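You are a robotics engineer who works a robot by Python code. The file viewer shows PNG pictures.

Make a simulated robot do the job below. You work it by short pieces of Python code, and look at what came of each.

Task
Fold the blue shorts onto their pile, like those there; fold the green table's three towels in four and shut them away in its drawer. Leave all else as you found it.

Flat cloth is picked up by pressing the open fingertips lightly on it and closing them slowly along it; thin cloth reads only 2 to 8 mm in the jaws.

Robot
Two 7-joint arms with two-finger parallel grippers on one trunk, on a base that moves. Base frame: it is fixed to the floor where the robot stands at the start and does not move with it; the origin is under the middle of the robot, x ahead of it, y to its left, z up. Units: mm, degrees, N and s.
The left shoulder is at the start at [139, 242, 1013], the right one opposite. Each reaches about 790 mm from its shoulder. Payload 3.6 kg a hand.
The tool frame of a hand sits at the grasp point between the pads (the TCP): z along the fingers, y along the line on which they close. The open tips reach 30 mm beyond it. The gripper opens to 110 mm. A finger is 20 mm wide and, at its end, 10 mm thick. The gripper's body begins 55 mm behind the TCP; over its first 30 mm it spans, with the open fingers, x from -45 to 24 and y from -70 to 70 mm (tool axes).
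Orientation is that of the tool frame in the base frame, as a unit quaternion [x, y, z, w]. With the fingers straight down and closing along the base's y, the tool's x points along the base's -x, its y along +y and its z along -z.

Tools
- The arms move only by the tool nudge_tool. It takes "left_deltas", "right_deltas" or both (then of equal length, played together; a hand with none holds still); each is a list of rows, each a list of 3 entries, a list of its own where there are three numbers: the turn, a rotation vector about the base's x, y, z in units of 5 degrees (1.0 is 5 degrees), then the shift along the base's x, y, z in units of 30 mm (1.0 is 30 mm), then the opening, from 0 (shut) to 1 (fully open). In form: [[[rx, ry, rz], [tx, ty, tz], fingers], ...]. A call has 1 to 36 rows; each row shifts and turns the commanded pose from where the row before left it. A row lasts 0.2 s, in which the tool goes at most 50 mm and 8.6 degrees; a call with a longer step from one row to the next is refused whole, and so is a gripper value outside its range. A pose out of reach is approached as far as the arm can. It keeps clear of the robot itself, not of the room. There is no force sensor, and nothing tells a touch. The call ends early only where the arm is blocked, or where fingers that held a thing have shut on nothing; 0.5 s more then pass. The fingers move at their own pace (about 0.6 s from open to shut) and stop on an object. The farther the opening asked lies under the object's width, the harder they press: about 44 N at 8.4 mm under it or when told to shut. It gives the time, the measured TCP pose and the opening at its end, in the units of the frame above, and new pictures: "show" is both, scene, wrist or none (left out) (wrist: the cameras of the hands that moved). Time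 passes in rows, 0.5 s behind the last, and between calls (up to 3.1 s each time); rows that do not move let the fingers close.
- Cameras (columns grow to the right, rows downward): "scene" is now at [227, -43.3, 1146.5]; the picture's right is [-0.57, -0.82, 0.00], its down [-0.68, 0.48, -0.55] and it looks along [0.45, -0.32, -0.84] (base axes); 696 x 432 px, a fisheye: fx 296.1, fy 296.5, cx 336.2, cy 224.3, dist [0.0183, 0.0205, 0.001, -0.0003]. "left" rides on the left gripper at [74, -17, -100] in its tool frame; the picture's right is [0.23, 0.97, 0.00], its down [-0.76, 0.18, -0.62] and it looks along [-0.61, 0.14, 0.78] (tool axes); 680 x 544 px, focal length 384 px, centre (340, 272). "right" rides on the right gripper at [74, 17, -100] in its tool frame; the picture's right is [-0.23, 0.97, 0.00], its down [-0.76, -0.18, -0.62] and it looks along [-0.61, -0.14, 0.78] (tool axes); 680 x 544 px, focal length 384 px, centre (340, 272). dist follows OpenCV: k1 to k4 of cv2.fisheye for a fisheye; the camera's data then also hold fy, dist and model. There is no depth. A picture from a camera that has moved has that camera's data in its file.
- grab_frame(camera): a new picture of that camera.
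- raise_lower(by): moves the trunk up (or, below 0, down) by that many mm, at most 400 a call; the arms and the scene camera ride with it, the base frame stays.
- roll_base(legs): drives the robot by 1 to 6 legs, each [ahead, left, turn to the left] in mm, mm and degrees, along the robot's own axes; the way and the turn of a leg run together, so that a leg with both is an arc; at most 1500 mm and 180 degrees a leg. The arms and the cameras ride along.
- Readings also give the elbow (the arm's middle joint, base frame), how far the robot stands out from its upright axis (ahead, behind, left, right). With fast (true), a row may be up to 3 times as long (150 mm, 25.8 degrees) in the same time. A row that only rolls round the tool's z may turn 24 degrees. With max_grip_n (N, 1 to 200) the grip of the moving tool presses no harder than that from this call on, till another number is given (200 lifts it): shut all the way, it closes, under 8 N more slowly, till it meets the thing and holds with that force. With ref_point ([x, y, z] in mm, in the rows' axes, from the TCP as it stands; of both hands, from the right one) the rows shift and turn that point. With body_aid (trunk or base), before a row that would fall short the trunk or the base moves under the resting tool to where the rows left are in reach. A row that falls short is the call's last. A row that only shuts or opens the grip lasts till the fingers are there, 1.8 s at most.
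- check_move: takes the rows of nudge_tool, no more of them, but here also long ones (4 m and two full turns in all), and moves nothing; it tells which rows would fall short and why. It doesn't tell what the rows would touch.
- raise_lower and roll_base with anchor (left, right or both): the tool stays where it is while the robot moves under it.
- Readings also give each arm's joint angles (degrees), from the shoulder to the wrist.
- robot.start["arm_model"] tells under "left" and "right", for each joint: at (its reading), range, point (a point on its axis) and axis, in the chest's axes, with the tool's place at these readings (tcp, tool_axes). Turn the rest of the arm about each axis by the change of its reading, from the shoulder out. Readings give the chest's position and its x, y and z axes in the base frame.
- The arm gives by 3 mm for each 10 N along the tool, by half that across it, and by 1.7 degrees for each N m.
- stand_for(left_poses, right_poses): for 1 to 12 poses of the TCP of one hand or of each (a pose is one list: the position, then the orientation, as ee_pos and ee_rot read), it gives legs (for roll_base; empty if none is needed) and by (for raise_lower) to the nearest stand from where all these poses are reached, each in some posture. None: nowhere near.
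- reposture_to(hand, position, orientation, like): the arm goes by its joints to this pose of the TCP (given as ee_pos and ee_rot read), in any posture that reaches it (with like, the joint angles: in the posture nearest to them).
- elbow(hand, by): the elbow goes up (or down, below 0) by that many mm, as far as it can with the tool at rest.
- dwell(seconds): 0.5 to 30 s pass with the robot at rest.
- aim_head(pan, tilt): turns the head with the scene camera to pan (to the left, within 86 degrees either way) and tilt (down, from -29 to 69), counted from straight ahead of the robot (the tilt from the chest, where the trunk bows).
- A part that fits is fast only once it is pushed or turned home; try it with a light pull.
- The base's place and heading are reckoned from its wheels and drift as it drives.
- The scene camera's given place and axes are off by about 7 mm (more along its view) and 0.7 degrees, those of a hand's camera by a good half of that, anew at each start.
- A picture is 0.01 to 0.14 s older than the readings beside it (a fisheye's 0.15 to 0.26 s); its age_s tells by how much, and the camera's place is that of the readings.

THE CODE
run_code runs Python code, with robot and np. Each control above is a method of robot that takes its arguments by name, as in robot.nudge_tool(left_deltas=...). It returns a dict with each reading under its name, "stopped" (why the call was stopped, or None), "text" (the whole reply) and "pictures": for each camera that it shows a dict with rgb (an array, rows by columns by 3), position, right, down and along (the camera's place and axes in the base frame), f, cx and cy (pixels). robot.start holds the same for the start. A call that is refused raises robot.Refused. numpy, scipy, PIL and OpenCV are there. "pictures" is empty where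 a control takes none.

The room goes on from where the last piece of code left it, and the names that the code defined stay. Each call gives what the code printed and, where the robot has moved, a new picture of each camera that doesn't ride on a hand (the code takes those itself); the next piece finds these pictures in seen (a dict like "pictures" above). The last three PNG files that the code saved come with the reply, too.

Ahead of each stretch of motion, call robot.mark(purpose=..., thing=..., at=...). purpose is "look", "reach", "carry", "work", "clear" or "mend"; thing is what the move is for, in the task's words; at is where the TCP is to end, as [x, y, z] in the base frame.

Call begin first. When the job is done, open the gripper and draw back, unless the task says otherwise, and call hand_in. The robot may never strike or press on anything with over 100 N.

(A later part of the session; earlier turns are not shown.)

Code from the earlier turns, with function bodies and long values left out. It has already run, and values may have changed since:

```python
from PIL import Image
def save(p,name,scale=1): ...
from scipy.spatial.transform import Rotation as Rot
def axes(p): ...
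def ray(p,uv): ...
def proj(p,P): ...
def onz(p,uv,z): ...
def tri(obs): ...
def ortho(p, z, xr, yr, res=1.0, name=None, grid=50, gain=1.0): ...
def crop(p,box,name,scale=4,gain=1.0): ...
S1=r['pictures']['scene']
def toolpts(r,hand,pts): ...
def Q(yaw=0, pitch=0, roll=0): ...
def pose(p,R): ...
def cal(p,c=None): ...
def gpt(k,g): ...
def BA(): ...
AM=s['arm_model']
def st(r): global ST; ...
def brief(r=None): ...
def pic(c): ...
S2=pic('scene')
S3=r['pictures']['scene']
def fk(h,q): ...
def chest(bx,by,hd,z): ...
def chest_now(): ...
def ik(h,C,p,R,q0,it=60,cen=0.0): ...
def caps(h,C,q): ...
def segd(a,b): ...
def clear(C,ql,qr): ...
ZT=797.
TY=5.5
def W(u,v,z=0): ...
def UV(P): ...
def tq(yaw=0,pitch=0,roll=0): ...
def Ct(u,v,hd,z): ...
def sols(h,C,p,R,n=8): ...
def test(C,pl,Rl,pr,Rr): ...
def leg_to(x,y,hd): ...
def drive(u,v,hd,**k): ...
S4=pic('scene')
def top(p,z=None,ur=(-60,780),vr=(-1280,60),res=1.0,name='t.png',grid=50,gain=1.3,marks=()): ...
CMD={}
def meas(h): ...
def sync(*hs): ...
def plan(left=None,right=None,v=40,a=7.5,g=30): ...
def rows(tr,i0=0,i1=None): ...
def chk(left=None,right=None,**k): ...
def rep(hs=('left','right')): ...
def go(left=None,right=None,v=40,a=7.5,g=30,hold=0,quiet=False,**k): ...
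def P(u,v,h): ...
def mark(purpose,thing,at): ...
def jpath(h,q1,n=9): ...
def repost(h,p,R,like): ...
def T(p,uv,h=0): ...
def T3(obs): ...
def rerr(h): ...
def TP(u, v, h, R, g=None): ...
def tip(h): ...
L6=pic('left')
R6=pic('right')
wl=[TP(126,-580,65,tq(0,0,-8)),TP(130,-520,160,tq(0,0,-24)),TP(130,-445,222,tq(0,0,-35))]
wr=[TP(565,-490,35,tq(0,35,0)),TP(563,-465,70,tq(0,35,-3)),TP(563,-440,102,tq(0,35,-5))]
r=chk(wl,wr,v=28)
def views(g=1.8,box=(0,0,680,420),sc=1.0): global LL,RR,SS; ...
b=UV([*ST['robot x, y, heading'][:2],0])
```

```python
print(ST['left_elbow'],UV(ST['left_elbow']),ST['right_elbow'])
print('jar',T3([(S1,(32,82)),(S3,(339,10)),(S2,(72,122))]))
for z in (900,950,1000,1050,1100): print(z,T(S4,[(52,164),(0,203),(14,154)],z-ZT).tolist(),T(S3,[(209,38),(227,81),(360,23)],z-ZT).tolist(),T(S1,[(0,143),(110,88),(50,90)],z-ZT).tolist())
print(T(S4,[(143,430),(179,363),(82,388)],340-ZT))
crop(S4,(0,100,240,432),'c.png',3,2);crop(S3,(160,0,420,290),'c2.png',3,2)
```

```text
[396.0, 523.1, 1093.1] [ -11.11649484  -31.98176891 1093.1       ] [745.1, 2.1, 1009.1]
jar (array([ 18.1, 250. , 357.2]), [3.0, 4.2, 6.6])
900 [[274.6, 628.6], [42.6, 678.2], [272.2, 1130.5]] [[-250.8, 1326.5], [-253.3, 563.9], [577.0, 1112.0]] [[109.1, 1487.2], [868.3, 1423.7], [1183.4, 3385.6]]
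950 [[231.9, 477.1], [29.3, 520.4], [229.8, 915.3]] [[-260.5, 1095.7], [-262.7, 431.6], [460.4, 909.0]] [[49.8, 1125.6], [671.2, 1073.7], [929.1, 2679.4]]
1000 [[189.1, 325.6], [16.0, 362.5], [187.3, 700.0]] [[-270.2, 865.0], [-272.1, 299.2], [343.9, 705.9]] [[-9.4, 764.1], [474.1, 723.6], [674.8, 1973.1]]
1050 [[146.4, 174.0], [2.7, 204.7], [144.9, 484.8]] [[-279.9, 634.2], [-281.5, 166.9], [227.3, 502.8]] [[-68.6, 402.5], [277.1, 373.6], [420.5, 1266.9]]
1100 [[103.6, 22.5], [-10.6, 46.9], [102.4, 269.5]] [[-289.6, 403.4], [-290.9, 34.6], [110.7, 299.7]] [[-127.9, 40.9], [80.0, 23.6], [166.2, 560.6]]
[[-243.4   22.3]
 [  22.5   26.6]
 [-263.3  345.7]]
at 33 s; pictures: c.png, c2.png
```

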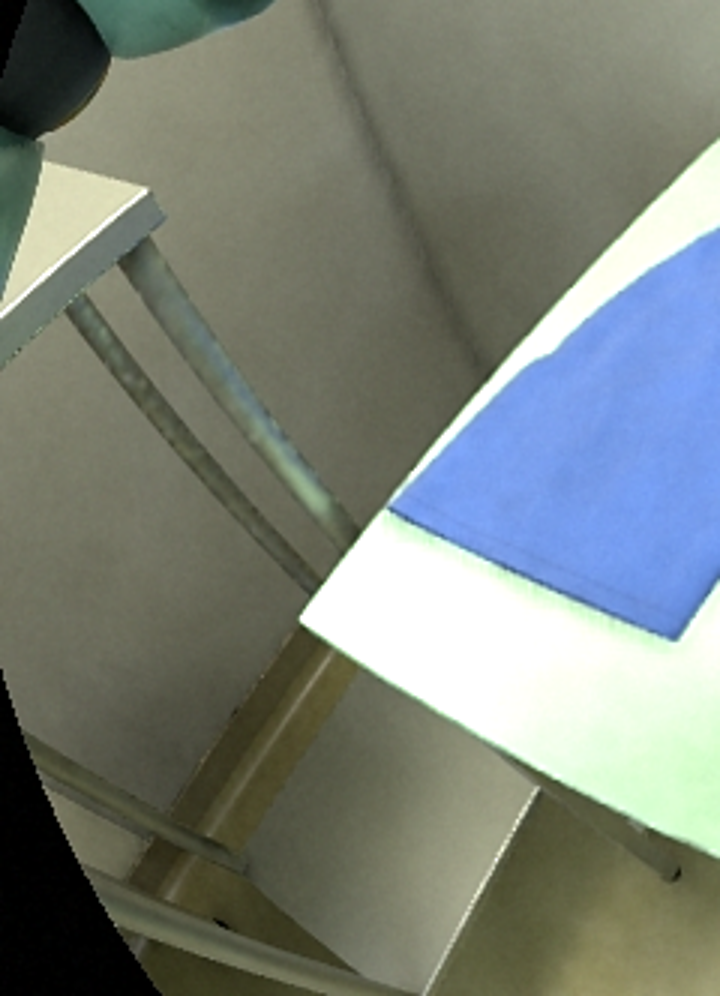

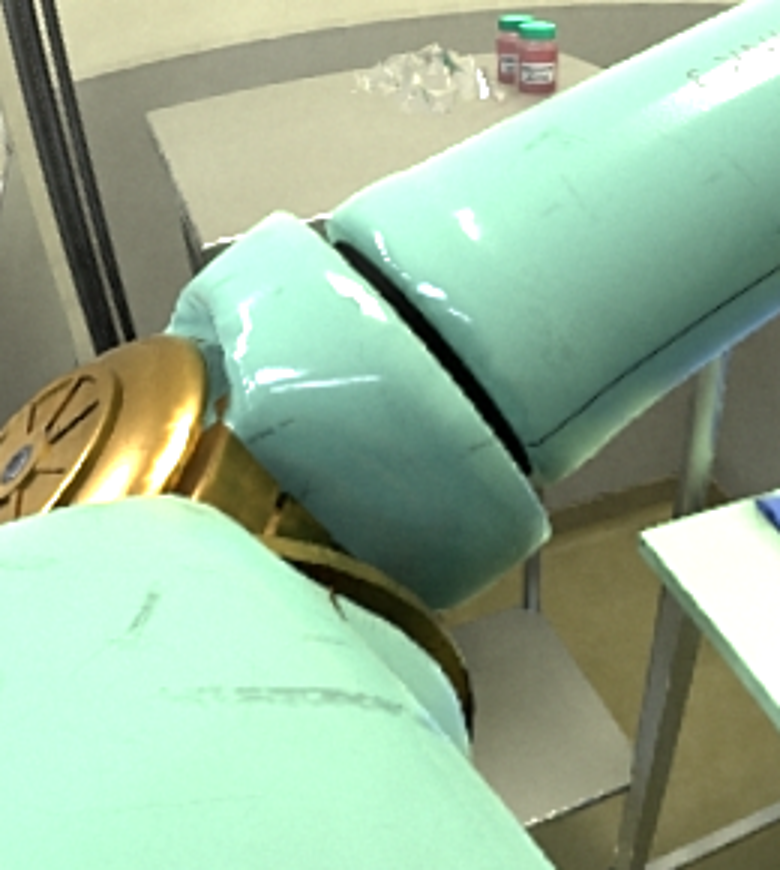

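```python
OBS={'stand':([-300,15,0],[112,420,1105]),'bench':([-1200,-2000,0],[900,-1225,950]),'table':([0,-1200,650],[705,0,ZT+3])}
def obsd(c):
    u=np.linspace(0,1,10)[:,None]; o={}
    for n,(lo,hi) in OBS.items():
        d=[]
        for k,(a,b,r_) in enumerate(c):
            if n=='table' and k==5: continue
            X=UV(a+u*(b-a)); d.append(np.linalg.norm(np.maximum(0,np.maximum(np.array(lo)-X,X-np.array(hi))),axis=1).min()-r_)
        o[n]=min(d)
    return o
def sim(left=None,right=None,C=None,q=None,cmd=None,verbose=True,**k):
    global CMD
    old=CMD
    if cmd: CMD={h:list(x) for h,x in cmd.items()}
    try: tr=plan(left,right,**k)
    finally: CMD=old
    C=C or chest_now(); q=dict(q) if q else {h:np.array(ST[h+'_joint angles']) for h in AM}
    N=len(next(iter(tr.values()))[0]); m={}; em={h:0 for h in tr}
    for i in range(N):
        for h,(Pp,R,G) in tr.items():
            q[h],e=ik(h,C,Pp[i],R[i],q[h],25); em[h]=max(em[h],e)
        d=dict(zip(('arms','body'),clear(C,q['left'],q['right'])))
        for h in AM:
            for n,x in obsd(caps(h,C,q[h])).items(): d[n]=min(x,d.get(n,1e9))
        for n,x in d.items():
            if x<m.get(n,(1e9,))[0]: m[n]=(round(x),i)
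    if verbose:
        print('sim',N-1,'err',{h:round(e,1) for h,e in em.items()},m)
        for h in tr: print('  ',h,q[h].round().astype(int).tolist(),'elb',UV(caps(h,C,q[h])[0][1]).round())
    return q
def ride(q,C1,g=(0,0)):
    o={}
    for h,gg in zip(('left','right'),g):
        t,Rt,_,_=fk(h,q[h]); o[h]=[C1[0]+C1[1]@t,Rot.from_matrix(C1[1]@Rt),gg]
    return o
def baseuv(): b=UV([*ST['robot x, y, heading'][:2],0]); return b[0],b[1],ST['robot x, y, heading'][2]-TY
b=baseuv();print(b)
for rl,yw in ((-10,0),(0,0),(0,20)):
    q=sim([TP(150,-345,260,tq(yw,0,rl))],[TP(563,-345,110,tq(0,38,5))])
    C1=Ct(b[0],b[1]+150,b[2],1009); cm=ride(q,C1)
    sim([TP(135,-120,170,tq(yw/2,0,rl)),TP(126,-65,25,tq(0,0,0))],[TP(563,-182,70,tq(0,38,5)),TP(563,-175,25,tq(0,38,5))],C=C1,q=q,cmd=cm)
```

```text
(np.float64(-223.97622897784342), np.float64(-554.4855713658062), 23.2)
sim 4 err {'left': np.float64(0.0), 'right': np.float64(0.0)} {'arms': (175, 0), 'body': (57, 4), 'stand': (-4, 0), 'bench': (454, 0), 'table': (139, 0)}
   left [144, 25, -79, 100, -91, 122, -161] elb [  -4.  -84. 1171.]
   right [108, 7, -65, 54, 74, -105, 95] elb [ 297. -609. 1003.]
sim 7 err {'left': np.float64(0.0), 'right': np.float64(0.0)} {'arms': (177, 0), 'body': (57, 0), 'stand': (-52, 1), 'bench': (606, 7), 'table': (56, 7)}
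   left [127, 47, -101, 127, -111, 101, -156] elb [ -60.  155. 1066.]
   right [102, 5, -71, 51, 68, -94, 94] elb [ 290. -446.  966.]
sim 6 err {'left': np.float64(0.0), 'right': np.float64(0.0)} {'arms': (169, 6), 'body': (38, 6), 'stand': (-4, 0), 'bench': (454, 0), 'table': (139, 0)}
   left [150, 20, -85, 98, -95, 128, -164] elb [  -4. -113. 1199.]
   right [109, 7, -66, 54, 75, -105, 95] elb [ 297. -609. 1004.]
sim 7 err {'left': np.float64(0.0), 'right': np.float64(0.0)} {'arms': (169, 0), 'body': (38, 0), 'stand': (-52, 3), 'bench': (606, 7), 'table': (56, 7)}
   left [129, 47, -103, 127, -110, 100, -156] elb [ -61.  154. 1071.]
   right [102, 5, -72, 51, 68, -94, 94] elb [ 291. -447.  967.]
sim 6 err {'left': np.float64(0.0), 'right': np.float64(0.0)} {'arms': (158, 6), 'body': (21, 6), 'stand': (-4, 0), 'bench': (454, 0), 'table': (139, 0)}
   left [150, 20, -85, 98, -95, 128, -144] elb [  -4. -113. 1198.]
   right [109, 7, -66, 54, 75, -105, 95] elb [ 297. -609. 1004.]
sim 7 err {'left': np.float64(0.0), 'right': np.float64(0.0)} {'arms': (158, 0), 'body': (21, 0), 'stand': (-52, 3), 'bench': (606, 7), 'table': (56, 7)}
   left [128, 47, -102, 127, -110, 100, -156] elb [ -61.  154. 1070.]
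   right [102, 5, -72, 51, 68, -94, 94] elb [ 291. -447.  967.]
at 33 s; pictures: none, as the robot has not moved
```

```python
def simbase(b0,b1,q,cm,z0=None,z1=None,n=6):
    q=dict(q); z0=z0 or ST['chest position'][2]; z1=z1 or z0; out=[]
    for t in np.linspace(0,1,n):
        bb=np.array(b0)+(np.array(b1)-np.array(b0))*t; C=Ct(*bb,z0+(z1-z0)*t); es=[]
        for h in cm: q[h],e=ik(h,C,cm[h][0],cm[h][1],q[h],25); es.append(round(e))
        ob=[obsd(caps(h,C,q[h])) for h in AM]
        out.append((es,clear(C,q['left'],q['right']),{k:round(min(o[k] for o in ob)) for k in OBS}))
    print(' base',out[n//2],out[-1]); return q,C
for b1 in ((-224,-520,42),(-224,-500,38),(-224,-540,48)):
  print(b1)
  q0={h:np.array(ST[h+'_joint angles']) for h in AM}
  q,C1=simbase(b,b1,q0,CMD)
  for rl in (0,20):
    sim([TP(140,-250,245,tq(0,0,-10)),TP(135,-130,170,tq(0,0,rl*.7)),TP(126,-65,25,tq(0,0,rl))],[TP(563,-290,125,tq(0,38,0)),TP(563,-210,90,tq(0,38,5)),TP(563,-175,25,tq(0,38,8))],C=C1,q=q)
```

```text
(-224, -520, 42)
 base ([0, 0], (204, 56), {'stand': 6, 'bench': 525, 'table': 135}) ([0, 0], (186, 45), {'stand': 21, 'bench': 562, 'table': 139})
sim 12 err {'left': np.float64(61.4), 'right': np.float64(0.0)} {'arms': (186, 0), 'body': (45, 0), 'stand': (-47, 12), 'bench': (561, 0), 'table': (55, 12)}
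   left [134, 24, -115, 97, -95, 88, -171] elb [-143.   18. 1110.]
   right [104, 23, -77, 59, 73, -94, 103] elb [ 331. -477.  975.]
sim 12 err {'left': np.float64(53.7), 'right': np.float64(0.0)} {'arms': (185, 6), 'body': (45, 0), 'stand': (0, 12), 'bench': (561, 0), 'table': (55, 12)}
   left [140, 15, -121, 103, -108, 90, -168] elb [-110.  -20. 1144.]
   right [104, 23, -77, 59, 73, -94, 103] elb [ 331. -477.  975.]
(-224, -500, 38)
 base ([0, 0], (202, 50), {'stand': -5, 'bench': 526, 'table': 136}) ([0, 0], (185, 33), {'stand': 0, 'bench': 565, 'table': 139})
sim 12 err {'left': np.float64(40.1), 'right': np.float64(0.0)} {'arms': (185, 0), 'body': (33, 0), 'stand': (-52, 12), 'bench': (563, 0), 'table': (55, 12)}
   left [135, 30, -114, 104, -98, 89, -171] elb [-133.   46. 1110.]
   right [104, 19, -76, 57, 72, -93, 101] elb [ 324. -474.  974.]
sim 12 err {'left': np.float64(33.3), 'right': np.float64(0.0)} {'arms': (185, 0), 'body': (33, 0), 'stand': (-16, 12), 'bench': (563, 0), 'table': (55, 12)}
   left [140, 19, -119, 110, -111, 94, -163] elb [ -95.    9. 1140.]
   right [104, 19, -76, 57, 72, -93, 101] elb [ 324. -474.  974.]
(-224, -540, 48)
 base ([0, 0], (205, 63), {'stand': 22, 'bench': 529, 'table': 134}) ([0, 0], (180, 60), {'stand': 53, 'bench': 560, 'table': 139})
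sim 12 err {'left': np.float64(90.2), 'right': np.float64(0.0)} {'arms': (180, 0), 'body': (60, 0), 'stand': (-20, 12), 'bench': (559, 0), 'table': (55, 12)}
   left [132, 15, -114, 86, -93, 89, -171] elb [-153.  -17. 1105.]
   right [103, 32, -77, 64, 74, -96, 106] elb [ 344. -481.  974.]
sim 12 err {'left': np.float64(81.4), 'right': np.float64(0.0)} {'arms': (180, 0), 'body': (60, 0), 'stand': (31, 12), 'bench': (559, 0), 'table': (55, 12)}
   left [140, 6, -122, 94, -103, 86, -171] elb [-126.  -58. 1145.]
   right [103, 32, -77, 64, 74, -96, 106] elb [ 344. -481.  974.]
at 33 s; pictures: none, as the robot has not moved
```

```python
for b1 in ((-224,-560,46),(-224,-575,48)):
  print(b1)
  q,C1=simbase(b,b1,q0,CMD); print(q)
  for yw,rl in ((25,20),(30,30)):
    sim([TP(140,-250,245,tq(yw*.8,0,-5)),TP(135,-130,170,tq(yw,0,rl*.7)),TP(126,-65,25,tq(yw,0,rl))],[TP(563,-290,125,tq(0,38,0)),TP(563,-210,90,tq(0,38,5)),TP(563,-175,25,tq(0,38,8))],C=C1,q=q)
```

```text
(-224, -560, 46)
 base ([0, 0], (204, 72), {'stand': 25, 'bench': 512, 'table': 136}) ([0, 0], (200, 72), {'stand': 56, 'bench': 552, 'table': 139})
{'left': array([ 127.47836316,    0.28291976,  -68.10372521,   78.43265534,  -81.40827652,  107.53152436, -170.10608674]), 'right': array([ 105.20737282,   49.19668877,  -67.23072846,   85.24046055,   96.1616391 , -131.64303262,  119.63596551])}
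sim 13 err {'left': np.float64(16.2), 'right': np.float64(0.0)} {'arms': (172, 8), 'body': (69, 2), 'stand': (29, 13), 'bench': (552, 13), 'table': (55, 13)}
   left [135, 8, -119, 85, -107, 101, -163] elb [-109.  -65. 1118.]
   right [105, 23, -78, 53, 73, -92, 102] elb [ 326. -475.  980.]
sim 14 err {'left': np.float64(9.2), 'right': np.float64(0.0)} {'arms': (153, 14), 'body': (67, 3), 'stand': (54, 14), 'bench': (552, 14), 'table': (51, 14)}
   left [135, 0, -123, 81, -110, 108, -161] elb [ -80.  -94. 1119.]
   right [105, 23, -78, 53, 73, -92, 102] elb [ 326. -475.  980.]
(-224, -575, 48)
 base ([0, 0], (205, 78), {'stand': 33, 'bench': 508, 'table': 136}) ([13, 0], (204, 79), {'stand': 74, 'bench': 547, 'table': 139})
{'left': array([ 126.05561371,   -2.08305649,  -66.10532982,   74.71630259,  -85.61694215,  112.30747601, -171.        ]), 'right': array([ 105.17397528,   50.32305624,  -67.15703498,   84.77673789,   96.2440407 , -131.97158736,  120.20467561])}
sim 13 err {'left': np.float64(30.1), 'right': np.float64(0.0)} {'arms': (170, 8), 'body': (78, 1), 'stand': (36, 13), 'bench': (547, 13), 'table': (55, 13)}
   left [134, 5, -120, 80, -106, 100, -167] elb [-114.  -86. 1116.]
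   right [105, 24, -77, 51, 72, -92, 102] elb [ 325. -475.  980.]
sim 14 err {'left': np.float64(22.5), 'right': np.float64(0.0)} {'arms': (152, 14), 'body': (78, 1), 'stand': (54, 14), 'bench': (547, 14), 'table': (51, 14)}
   left [134, -2, -124, 76, -110, 107, -164] elb [ -86. -114. 1115.]
   right [105, 24, -78, 51, 73, -91, 102] elb [ 325. -475.  981.]
at 33 s; pictures: none, as the robot has not moved
```

```python
wl=[TP(145,-335,262,tq(30,5,-12))]; wr=[TP(563,-330,118,tq(0,38,3))]
q=sim(wl,wr); tr=plan(wl,wr); cm={h:[tr[h][0][-1],tr[h][1][-1],0] for h in tr}
q,C1=simbase(b,(-224,-555,46),q,cm); print(q)
r=chk(wl,wr)
if 'short' not in r['text']:
    mark('work','blue shorts',wl[-1][0]); go(wl,wr,v=25); print(UV(ST['left_elbow']))
    drive(-226,-555,46,anchor='both'); rep(); sync(); print(UV(ST['left_elbow']),baseuv()); views(1.4); top(SS,ZT+5,vr=(-700,100));
```

```text
sim 6 err {'left': np.float64(0.0), 'right': np.float64(0.0)} {'arms': (169, 6), 'body': (18, 6), 'stand': (-4, 0), 'bench': (454, 0), 'table': (139, 0)}
   left [146, 30, -76, 108, -95, 117, -125] elb [ -25.  -68. 1172.]
   right [111, 1, -67, 45, 74, -104, 93] elb [ 285. -581. 1018.]
 base ([0, 0], (192, 6), {'stand': 81, 'bench': 515, 'table': 144}) ([0, 0], (195, 14), {'stand': 106, 'bench': 557, 'table': 143})
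{'left': array([ 144.58057917,   -0.43899418,  -75.99873388,   83.52253828,  -95.06207591,  112.54363396, -140.80607931]), 'right': array([ 105.43039861,   48.64181107,  -65.63267916,   86.6098512 ,   90.00996257, -122.30381095,  113.8340697 ])}
6 rows: every row is in reach
6 rows, chest [346.7, 41.6, 1008.7]
left uvh [ 140.2 -330.9  292.3] err [0.5 0.1 0.7] 0.3 gap 2.1 q [148, 30, -79, 108, -92, 114, -125]
right uvh [ 544.7 -331.4  147.8] err [-0.1  0.1  0.8] 0.2 gap 6.6 q [110, 1, -64, 46, 72, -106, 92]
[ -33.49125112  -68.20400354 1179.9       ]
leg [-2.   0.7 22.8] want [232.2 -18.1] 51.5 got [230.6, -18.7, 52.3]
left uvh [ 136.3 -325.1  291.3] err [-3.5  5.9 -0.3] 1.2 gap 2.1 q [147, 0, -79, 84, -91, 110, -141]
right uvh [ 541.2 -318.9  147.7] err [-3.6 12.6  0.7] 1.1 gap 6.6 q [100, 46, -56, 86, 88, -128, 113]
[-113.28839183 -123.81179377 1192.9       ] (np.float64(-227.68425477024155), np.float64(-555.4345417146109), 46.8)
at 39 s; pictures: scene, w.png, s.png, t.png
```

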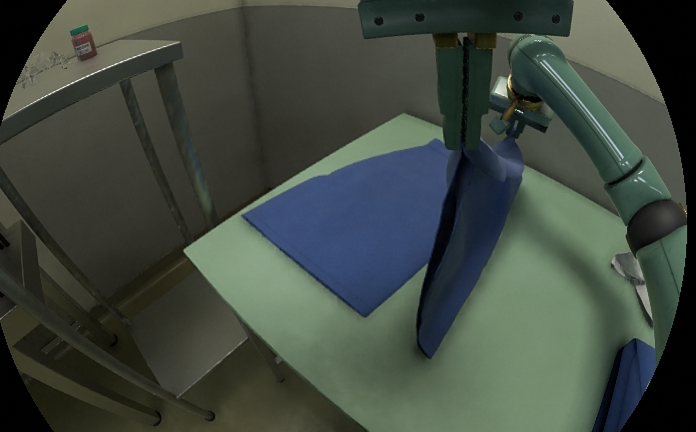

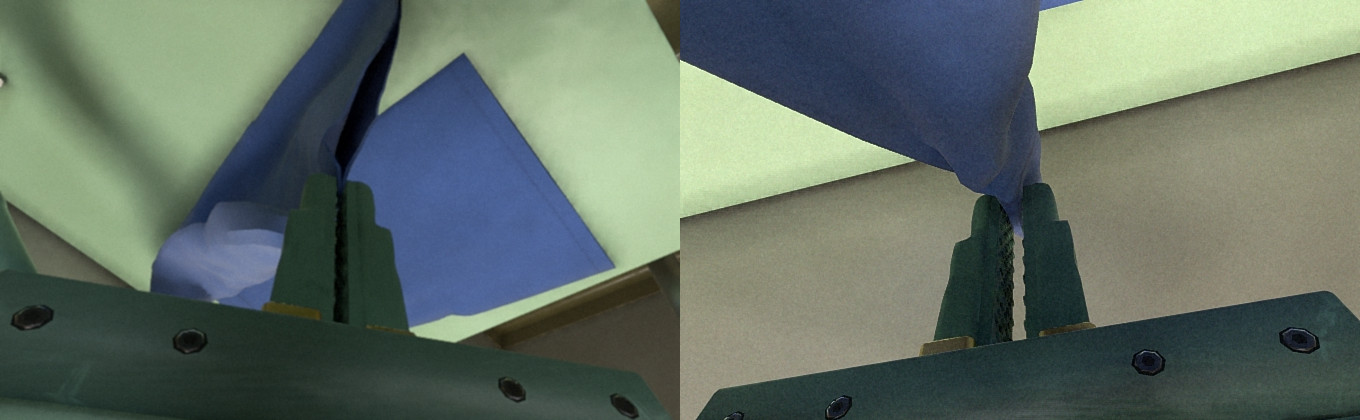

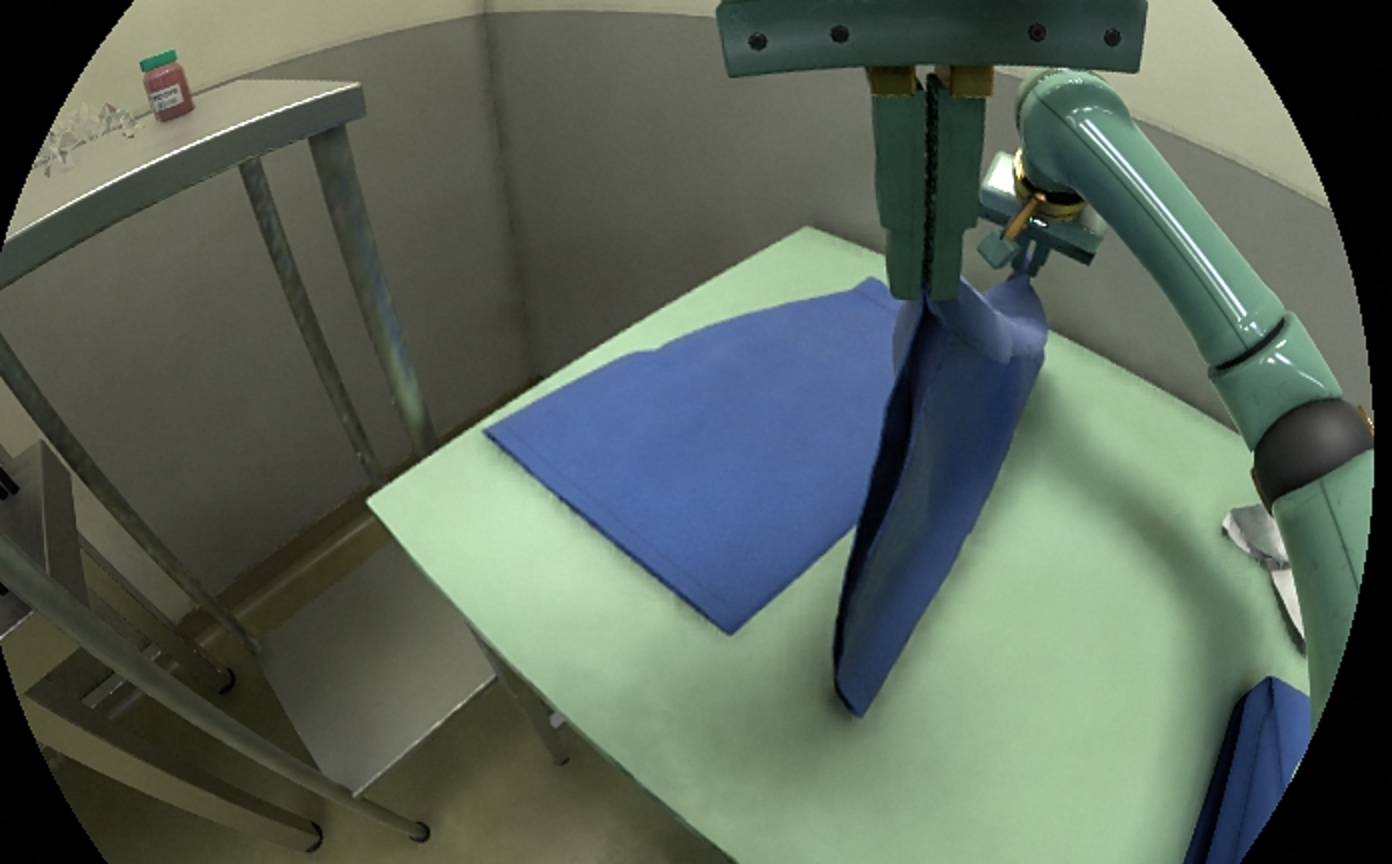

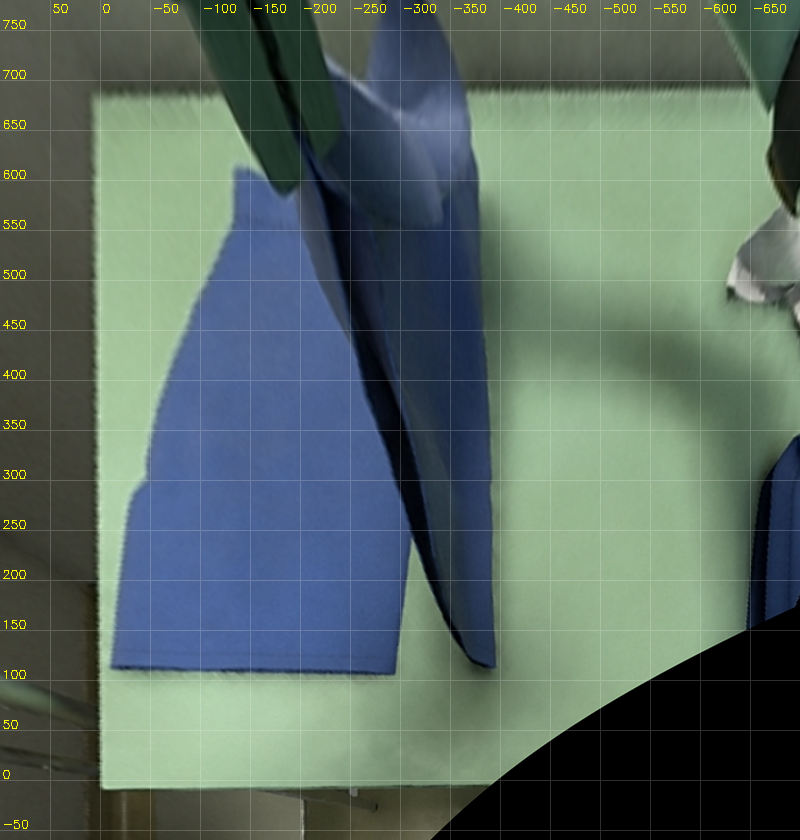

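```python
print(T3([(SS,(181,41.5)),(S4,(50,162.5))]),T(SS,[(181,41.5),(5,119)],1100-ZT))
wr=[TP(563,-270,125,tq(0,38,3)),TP(564,-210,88,tq(0,38,3)),TP(565,-174,32,tq(0,38,0))]
for yw,rl in ((35,0),(35,10),(35,20)):
    wl=[TP(138,-215,235,tq(yw,0,-5)),TP(132,-115,160,tq(yw,0,rl*.7)),TP(127,-62,40,tq(yw,0,rl))]
    sim(wl,wr); chk(wl,wr)
```

```text
(array([103.7,  31.3, 305.2]), [0.6, 0.6]) [[ 110.    49.5]
 [-136.1   44.8]]
sim 10 err {'left': np.float64(0.0), 'right': np.float64(0.0)} {'arms': (185, 3), 'body': (15, 0), 'stand': (-16, 10), 'bench': (559, 10), 'table': (63, 10)}
   left [128, 19, -106, 83, -103, 99, -162] elb [-158.  -21. 1086.]
   right [105, 16, -71, 41, 69, -100, 100] elb [ 304. -433.  981.]
10 rows: every row is in reach
sim 10 err {'left': np.float64(0.0), 'right': np.float64(0.0)} {'arms': (181, 6), 'body': (15, 0), 'stand': (6, 10), 'bench': (559, 10), 'table': (63, 10)}
   left [131, 13, -112, 81, -105, 103, -161] elb [-132.  -43. 1104.]
   right [105, 16, -71, 41, 69, -100, 100] elb [ 304. -433.  981.]
10 rows: every row is in reach
sim 10 err {'left': np.float64(0.0), 'right': np.float64(0.0)} {'arms': (163, 10), 'body': (15, 0), 'stand': (32, 10), 'bench': (559, 10), 'table': (63, 10)}
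   left [134, 5, -117, 79, -108, 107, -161] elb [-105.  -70. 1115.]
   right [105, 16, -71, 41, 69, -100, 100] elb [ 304. -433.  981.]
10 rows: every row is in reach
at 39 s; pictures: scene
```

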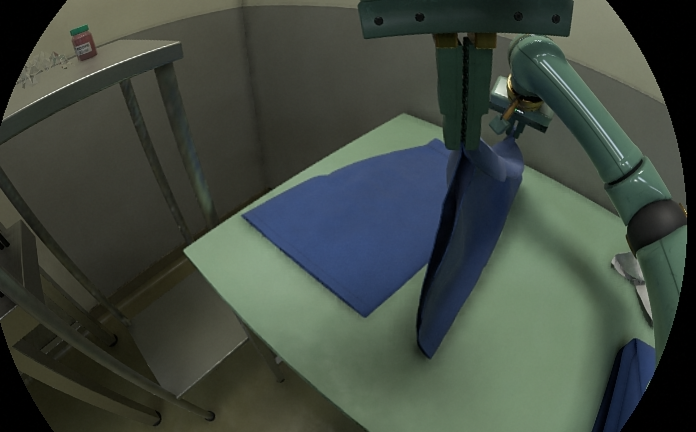

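```python
OBS['stand']=([-300,26,0],[110,420,1105])
wl=[TP(138,-215,235,tq(35,0,-3)),TP(132,-120,162,tq(35,0,15)),TP(128,-68,60,tq(35,0,20))]
wr=[TP(563,-270,125,tq(0,38,3)),TP(564,-212,90,tq(0,38,3)),TP(565,-178,42,tq(0,38,0))]
mark('work','blue shorts',wl[-1][0]); go(wl,wr,v=28); print(UV(ST['left_elbow'])); views(1.5); top(SS,ZT+12,vr=(-600,100));
```

```text
13 rows, chest [311.0, 80.4, 1008.9]
left uvh [133.5 -76.4  87.8] err [-0.3 -0.2  0.1] 0.0 gap 2.1 q [136, 6, -115, 79, -108, 111, -163]
right uvh [ 546.4 -178.3   70.9] err [-0.4 -0.3 -0.1] 0.3 gap 6.6 q [103, 17, -63, 44, 64, -105, 101]
[-107.50440187  -73.13284883 1124.        ]
at 43 s; pictures: scene, w.png, s.png, t.png
```

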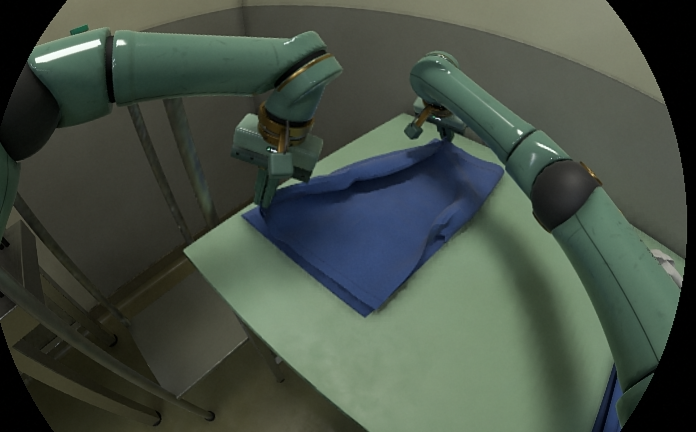

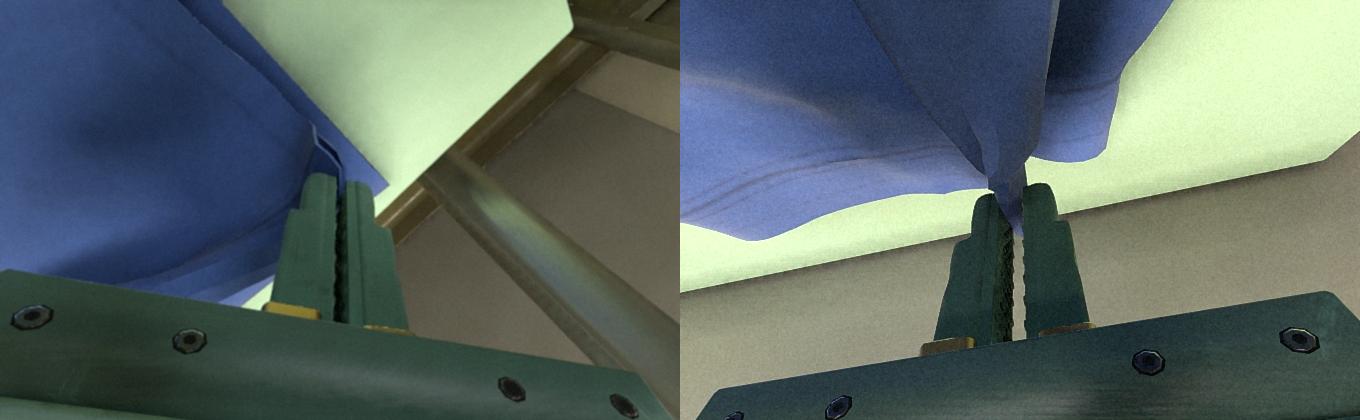

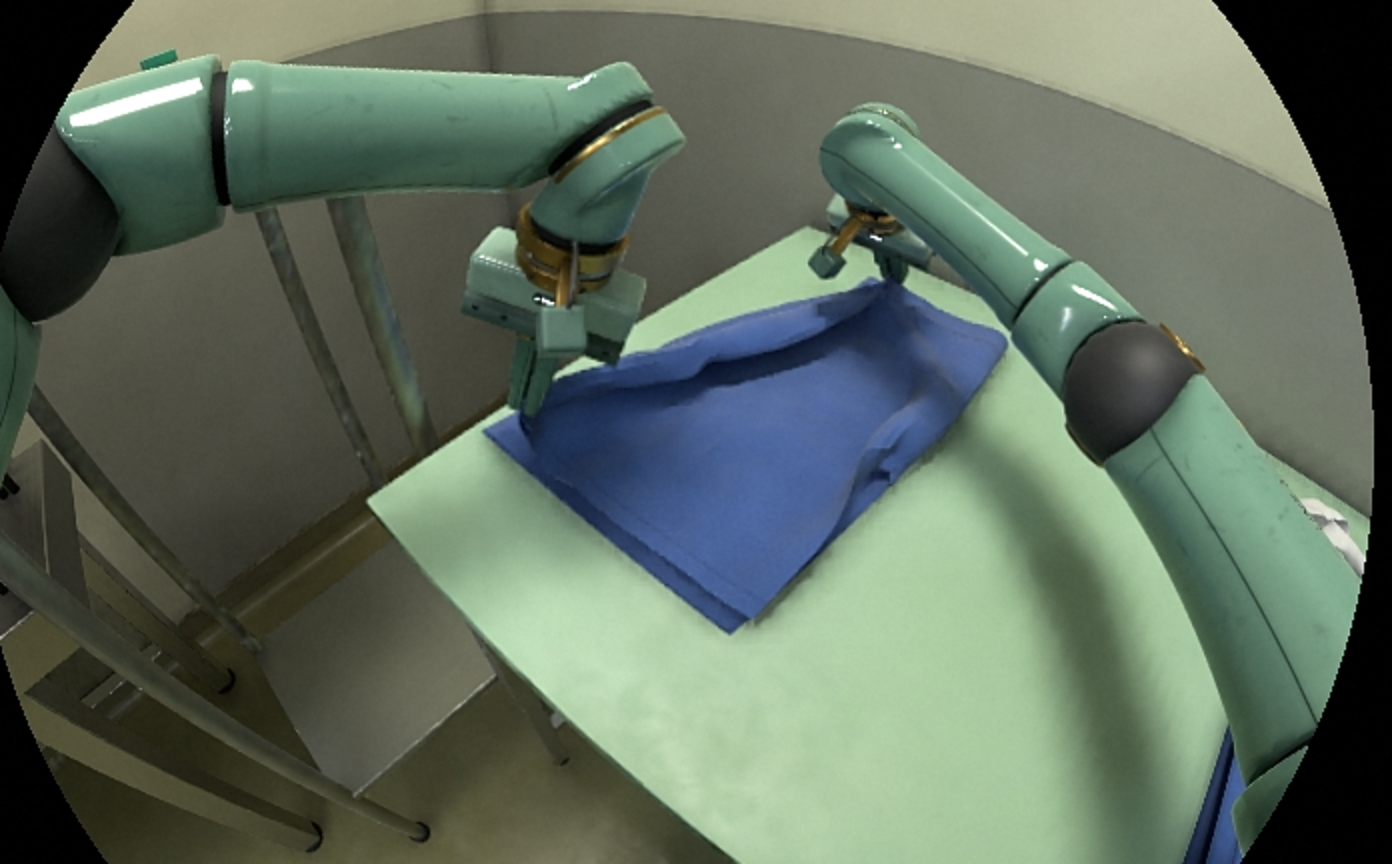

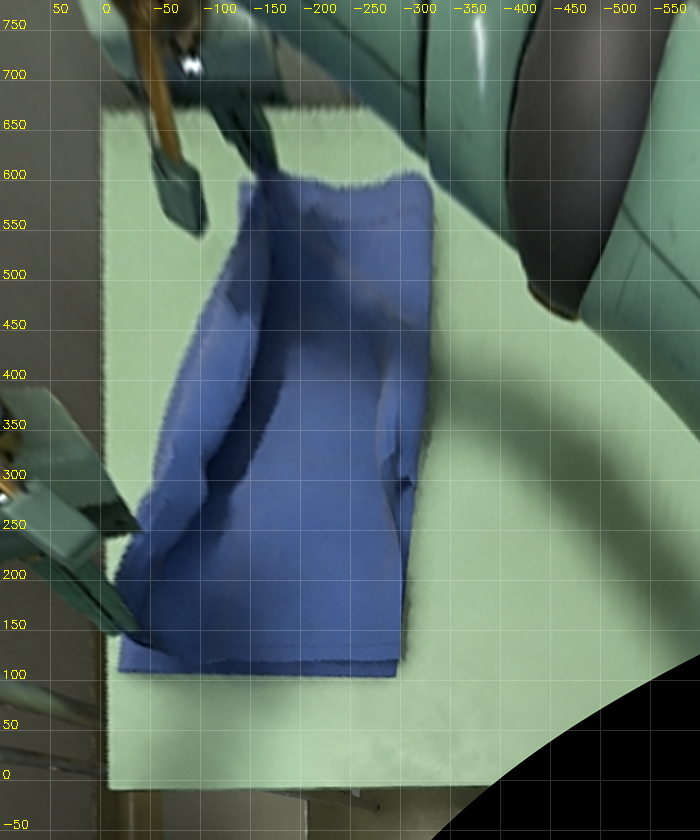

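```python
wl=[TP(121,-52,22,tq(35,0,20))]; wr=[TP(564,-166,22,tq(0,38,0))]
mark('work','blue shorts',wl[-1][0]); go(wl,wr,v=15)
wl=[TP(120,-47,22,tq(35,0,20),26),TP(120,-10,26,tq(35,0,24),34),TP(115,-15,70,tq(35,0,28),40)]
wr=[TP(564,-163,22,tq(0,38,2),28),TP(564,-135,28,tq(0,38,10),34),TP(555,-140,70,tq(0,38,12),44)]
sim(wl,wr); r=chk(wl,wr)
if 'short' not in r['text']:
    mark('clear','blue shorts',wl[-1][0]); go(wl,wr,v=18,g=14)
print(UV(ST['left_elbow'])); views(1.5); top(SS,ZT+12,vr=(-600,100));
```

```text
3 rows, chest [311.0, 80.2, 1009.0]
left uvh [127.4 -60.9  49.8] err [ 0.6 -0.6  0.1] 0.2 gap 2.1 q [132, 8, -117, 80, -110, 106, -160]
right uvh [ 545.1 -166.5   51.6] err [-0.7 -0.5  0.6] 0.3 gap 6.7 q [102, 13, -64, 38, 62, -100, 99]
sim 4 err {'left': np.float64(0.0), 'right': np.float64(0.0)} {'arms': (164, 0), 'body': (184, 4), 'stand': (2, 3), 'bench': (558, 0), 'table': (53, 0)}
   left [138, 4, -124, 74, -109, 112, -170] elb [-105.  -82. 1135.]
   right [103, 18, -61, 49, 65, -96, 96] elb [ 312. -446.  979.]
4 rows: every row is in reach
7 rows, chest [310.8, 80.2, 1009.0]
left uvh [123.  -26.1  95.7] err [ 0.   0.2 -0.3] 0.0 gap 39.5 q [137, 5, -121, 74, -112, 114, -171]
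right uvh [ 537. -146.   99.] err [-0.3  0.1  0.5] 0.2 gap 44.6 q [104, 19, -63, 49, 66, -96, 97]
[-106.80612751  -76.3144228  1129.8       ]
at 46 s; pictures: scene, w.png, s.png, t.png
```

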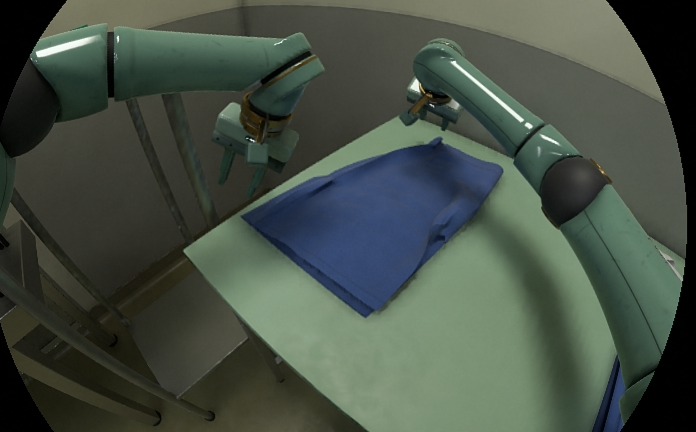

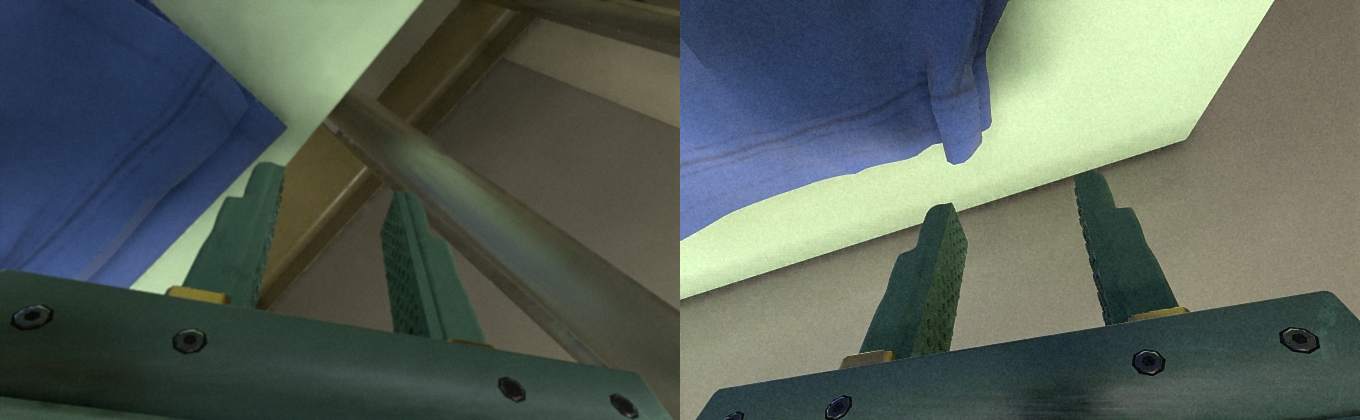

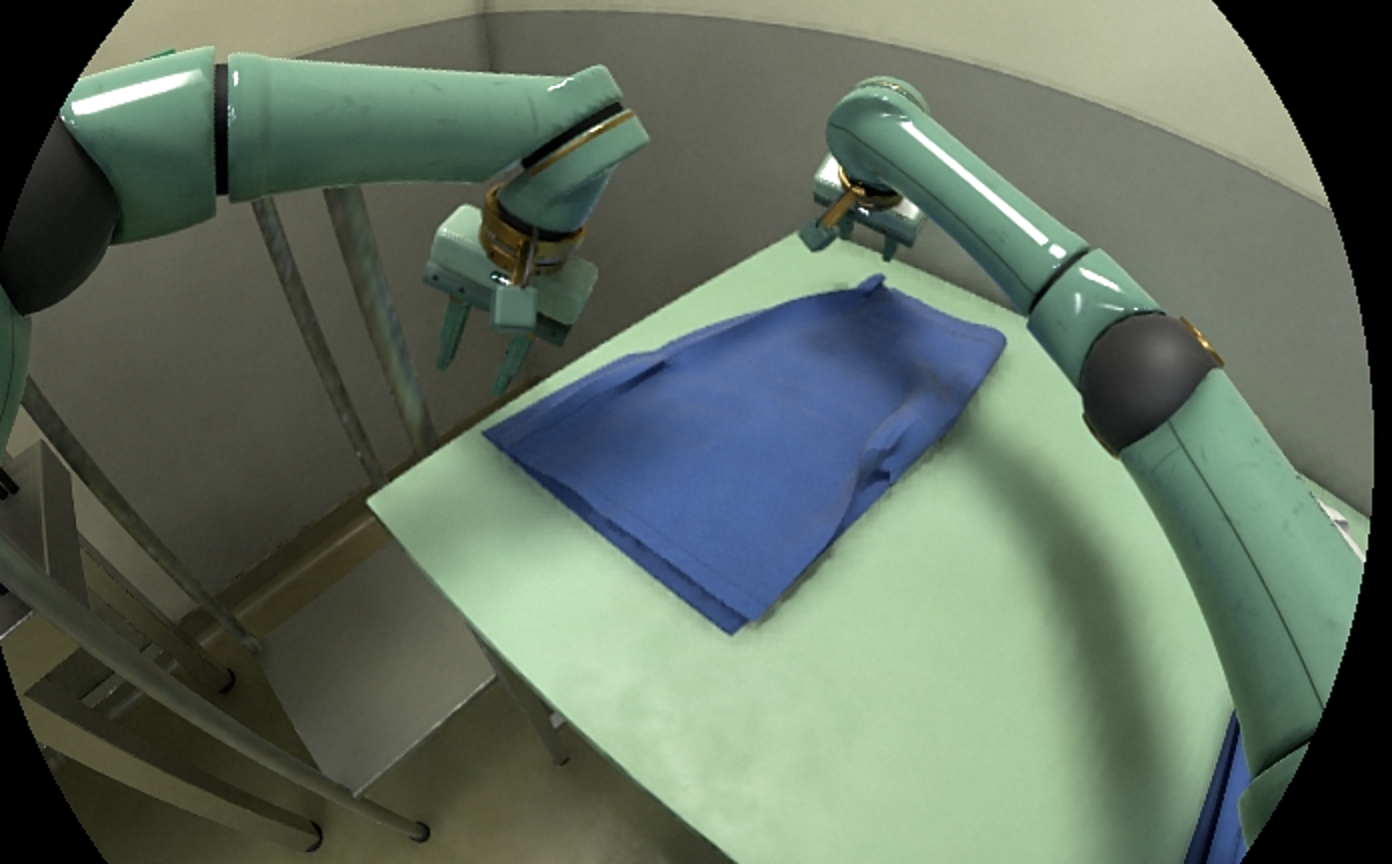

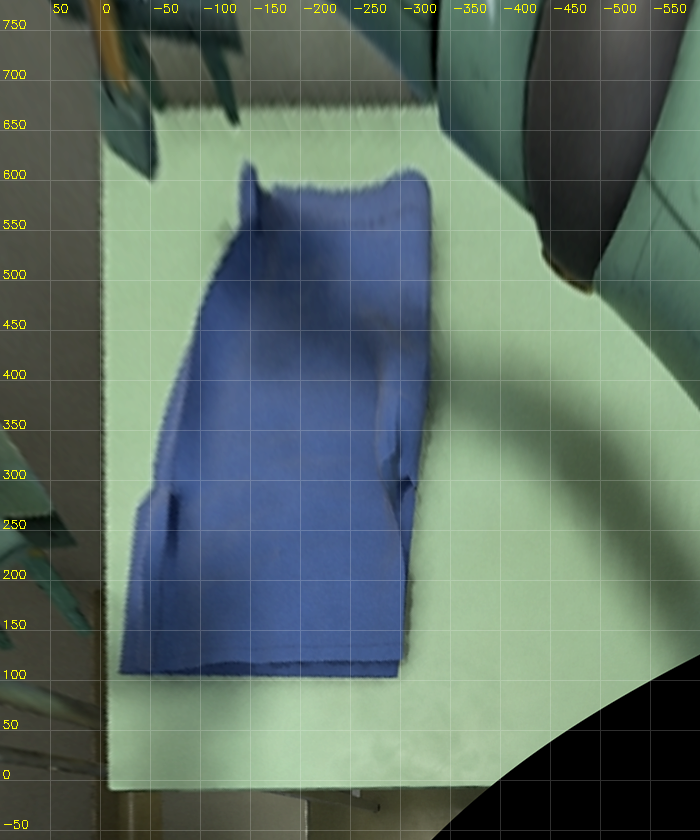

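```python
def sp(R,deg): return R*Rot.from_euler('z',deg,degrees=True)
def fq(yaw=0,pitch=0,roll=0): return sp(tq(yaw,pitch,roll),180)
print('wall',T(SS,[(270,188),(100,314)],-ZT))
print(T(RR,[(311,125),(279,163),(0,240),(235,158)],15))
b=baseuv(); b1=(-210,-470,11)
wl=[TP(130,-55,95,sp(tq(35,5,22),-60),62),TP(160,-85,115,sp(tq(30,15,15),-120)),TP(190,-90,120,fq(22,30,8))]
wr=[TP(530,-160,100,sp(tq(15,38,8),40),62),TP(480,-150,125,sp(tq(35,38,4),110)),TP(430,-130,130,fq(55,40,0))]
q=sim(wl,wr); cm=ride(q,Ct(*b1,1009)); print({h:UV(cm[h][0]).round() for h in cm})
for t in (.25,.5,.75,1): Cx=Ct(*(np.array(b)+(np.array(b1)-b)*t),1009); print(obsd(caps('left',Cx,q['left'])))
q2=sim([TP(572,-158,60,fq(-22,42)),TP(572,-158,8,fq(-22,42))],[TP(572,-310,60,fq(30,40)),TP(572,-310,8,fq(30,40))],C=Ct(*b1,1009),q=q,cmd=cm)
chk(wl,wr);
```

```text
wall [[ 756.6  893.9]
 [-481.4  834.9]]
[[ 585.9 -136.1]
 [ 609.5 -157.9]
 [ 599.9 -308.5]
 [ 593.1 -178. ]]
sim 25 err {'left': np.float64(0.0), 'right': np.float64(204.3)} {'arms': (80, 19), 'body': (165, 21), 'stand': (1, 25), 'bench': (559, 25), 'table': (42, 17)}
   left [130, 18, -94, 99, -129, 95, 31] elb [-157.  -27. 1103.]
   right [97, -22, 50, 92, -12, -115, 171] elb [ 181. -336.  954.]
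{'left': array([ 385., -335.,  948.]), 'right': array([ 544., -708.,  968.])}
{'stand': np.float64(-4.510061976528135), 'bench': np.float64(920.3664130304542), 'table': np.float64(164.19321451024143)}
{'stand': np.float64(3.695251002029039), 'bench': np.float64(931.9441226070014), 'table': np.float64(164.19321451024143)}
{'stand': np.float64(23.662653165882375), 'bench': np.float64(874.1847403895215), 'table': np.float64(164.19321451024143)}
{'stand': np.float64(63.61606579216756), 'bench': np.float64(812.1787317023276), 'table': np.float64(164.19321451024143)}
sim 12 err {'left': np.float64(0.0), 'right': np.float64(337.4)} {'arms': (85, 0), 'body': (165, 12), 'stand': (18, 7), 'bench': (408, 0), 'table': (23, 12)}
   left [107, 26, -89, 55, -103, 54, -20] elb [153. -42. 985.]
   right [80, -22, 32, 72, -10, -96, 171] elb [ 221. -528.  875.]
25 rows: right hand would fall short: row 22, 23, 24, 25 (row 22: joint 2, 7 at its end (1 is at the shoulder); short by 5.0 mm and 4.0 degrees; another posture of the arm reaches the last pose; with body_aid the robot looks for a place from which the rows are in reach)
at 46 s; pictures: scene
```

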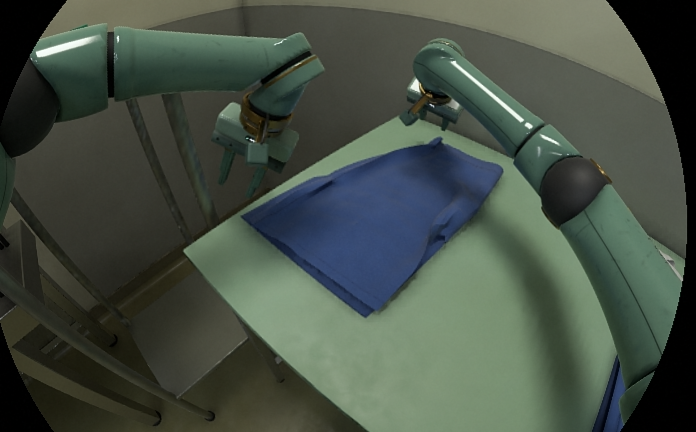

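```python
b1=(-210,-490,11)
wl=[TP(140,-70,105,sp(tq(35,5,25),-60),62),TP(190,-130,140,sp(tq(30,15,20),-120)),TP(240,-150,150,fq(22,28,14))]
wr=[TP(530,-170,100,tq(15,38,8),62),TP(490,-190,125,tq(35,38,4)),TP(480,-190,130,tq(50,38,0))]
q=sim(wl,wr); cm=ride(q,Ct(*b1,1009)); print({h:UV(cm[h][0]).round() for h in cm})
dmin=min(obsd(caps('left',Ct(*(np.array(b)+(np.array(b1)-b)*t),1009),q['left']))['stand'] for t in np.linspace(0,1,9)); print(dmin)
q2=sim([TP(572,-158,60,fq(-20,42)),TP(572,-158,8,fq(-20,42))],[TP(572,-310,80,tq(30,40)),TP(572,-310,8,tq(30,40))],C=Ct(*b1,1009),q=q,cmd=cm)
r=chk(wl,wr)
if 'short' not in r['text'] and dmin>35:
    mark('reach','blue shorts',P(552,-150,40)); go(wl,wr,a=8.3); print(UV(ST['left_elbow']))
    drive(*b1); sync(); print(baseuv(),tip('left'),tip('right')); views(1.5); top(SS,ZT+3);
```

```text
sim 25 err {'left': np.float64(0.0), 'right': np.float64(0.0)} {'arms': (66, 19), 'body': (131, 25), 'stand': (10, 0), 'bench': (559, 25), 'table': (99, 0)}
   left [136, 0, -96, 82, -126, 103, 29] elb [ -88. -100. 1136.]
   right [104, 40, -61, 85, 91, -101, 66] elb [ 357. -556.  989.]
{'left': array([ 391., -436.,  978.]), 'right': array([ 559., -610.,  957.])}
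76.54088335298633
sim 11 err {'left': np.float64(0.0), 'right': np.float64(0.0)} {'arms': (47, 7), 'body': (130, 0), 'stand': (38, 10), 'bench': (345, 0), 'table': (34, 11)}
   left [107, 27, -89, 54, -103, 54, -20] elb [149. -56. 986.]
   right [100, -1, -72, 49, 70, -73, 52] elb [ 275. -610.  955.]
25 rows: every row is in reach
22 rows, chest [310.8, 80.1, 1009.1]
left uvh [ 230.1 -162.1  179.7] err [-0.1 -0.5  0. ] 0.4 gap 60.6 q [128, 0, -85, 82, -143, 116, 20]
right uvh [ 468.3 -203.8  159.4] err [-0.   0.1  0.4] 0.3 gap 60.5 q [100, 38, -54, 85, 89, -106, 66]
[ -77.98896026  -90.03961394 1098.        ]
STOPPED: stopped in leg 1: the robot was blocked (the scanner: something stands in the base's way); the commanded pose is now the measured one
leg [ 47.8  49.6 -35.8] want [241.9  48.1] 16.5 got [232.6, 18.9, 31.5]
(np.float64(-222.08966207874676), np.float64(-518.1993361610454), 26.0) [ 358.8 -303.2  149.9] [ 568.9 -425.4  130. ]
at 57 s; pictures: scene, w.png, s.png, t.png
```

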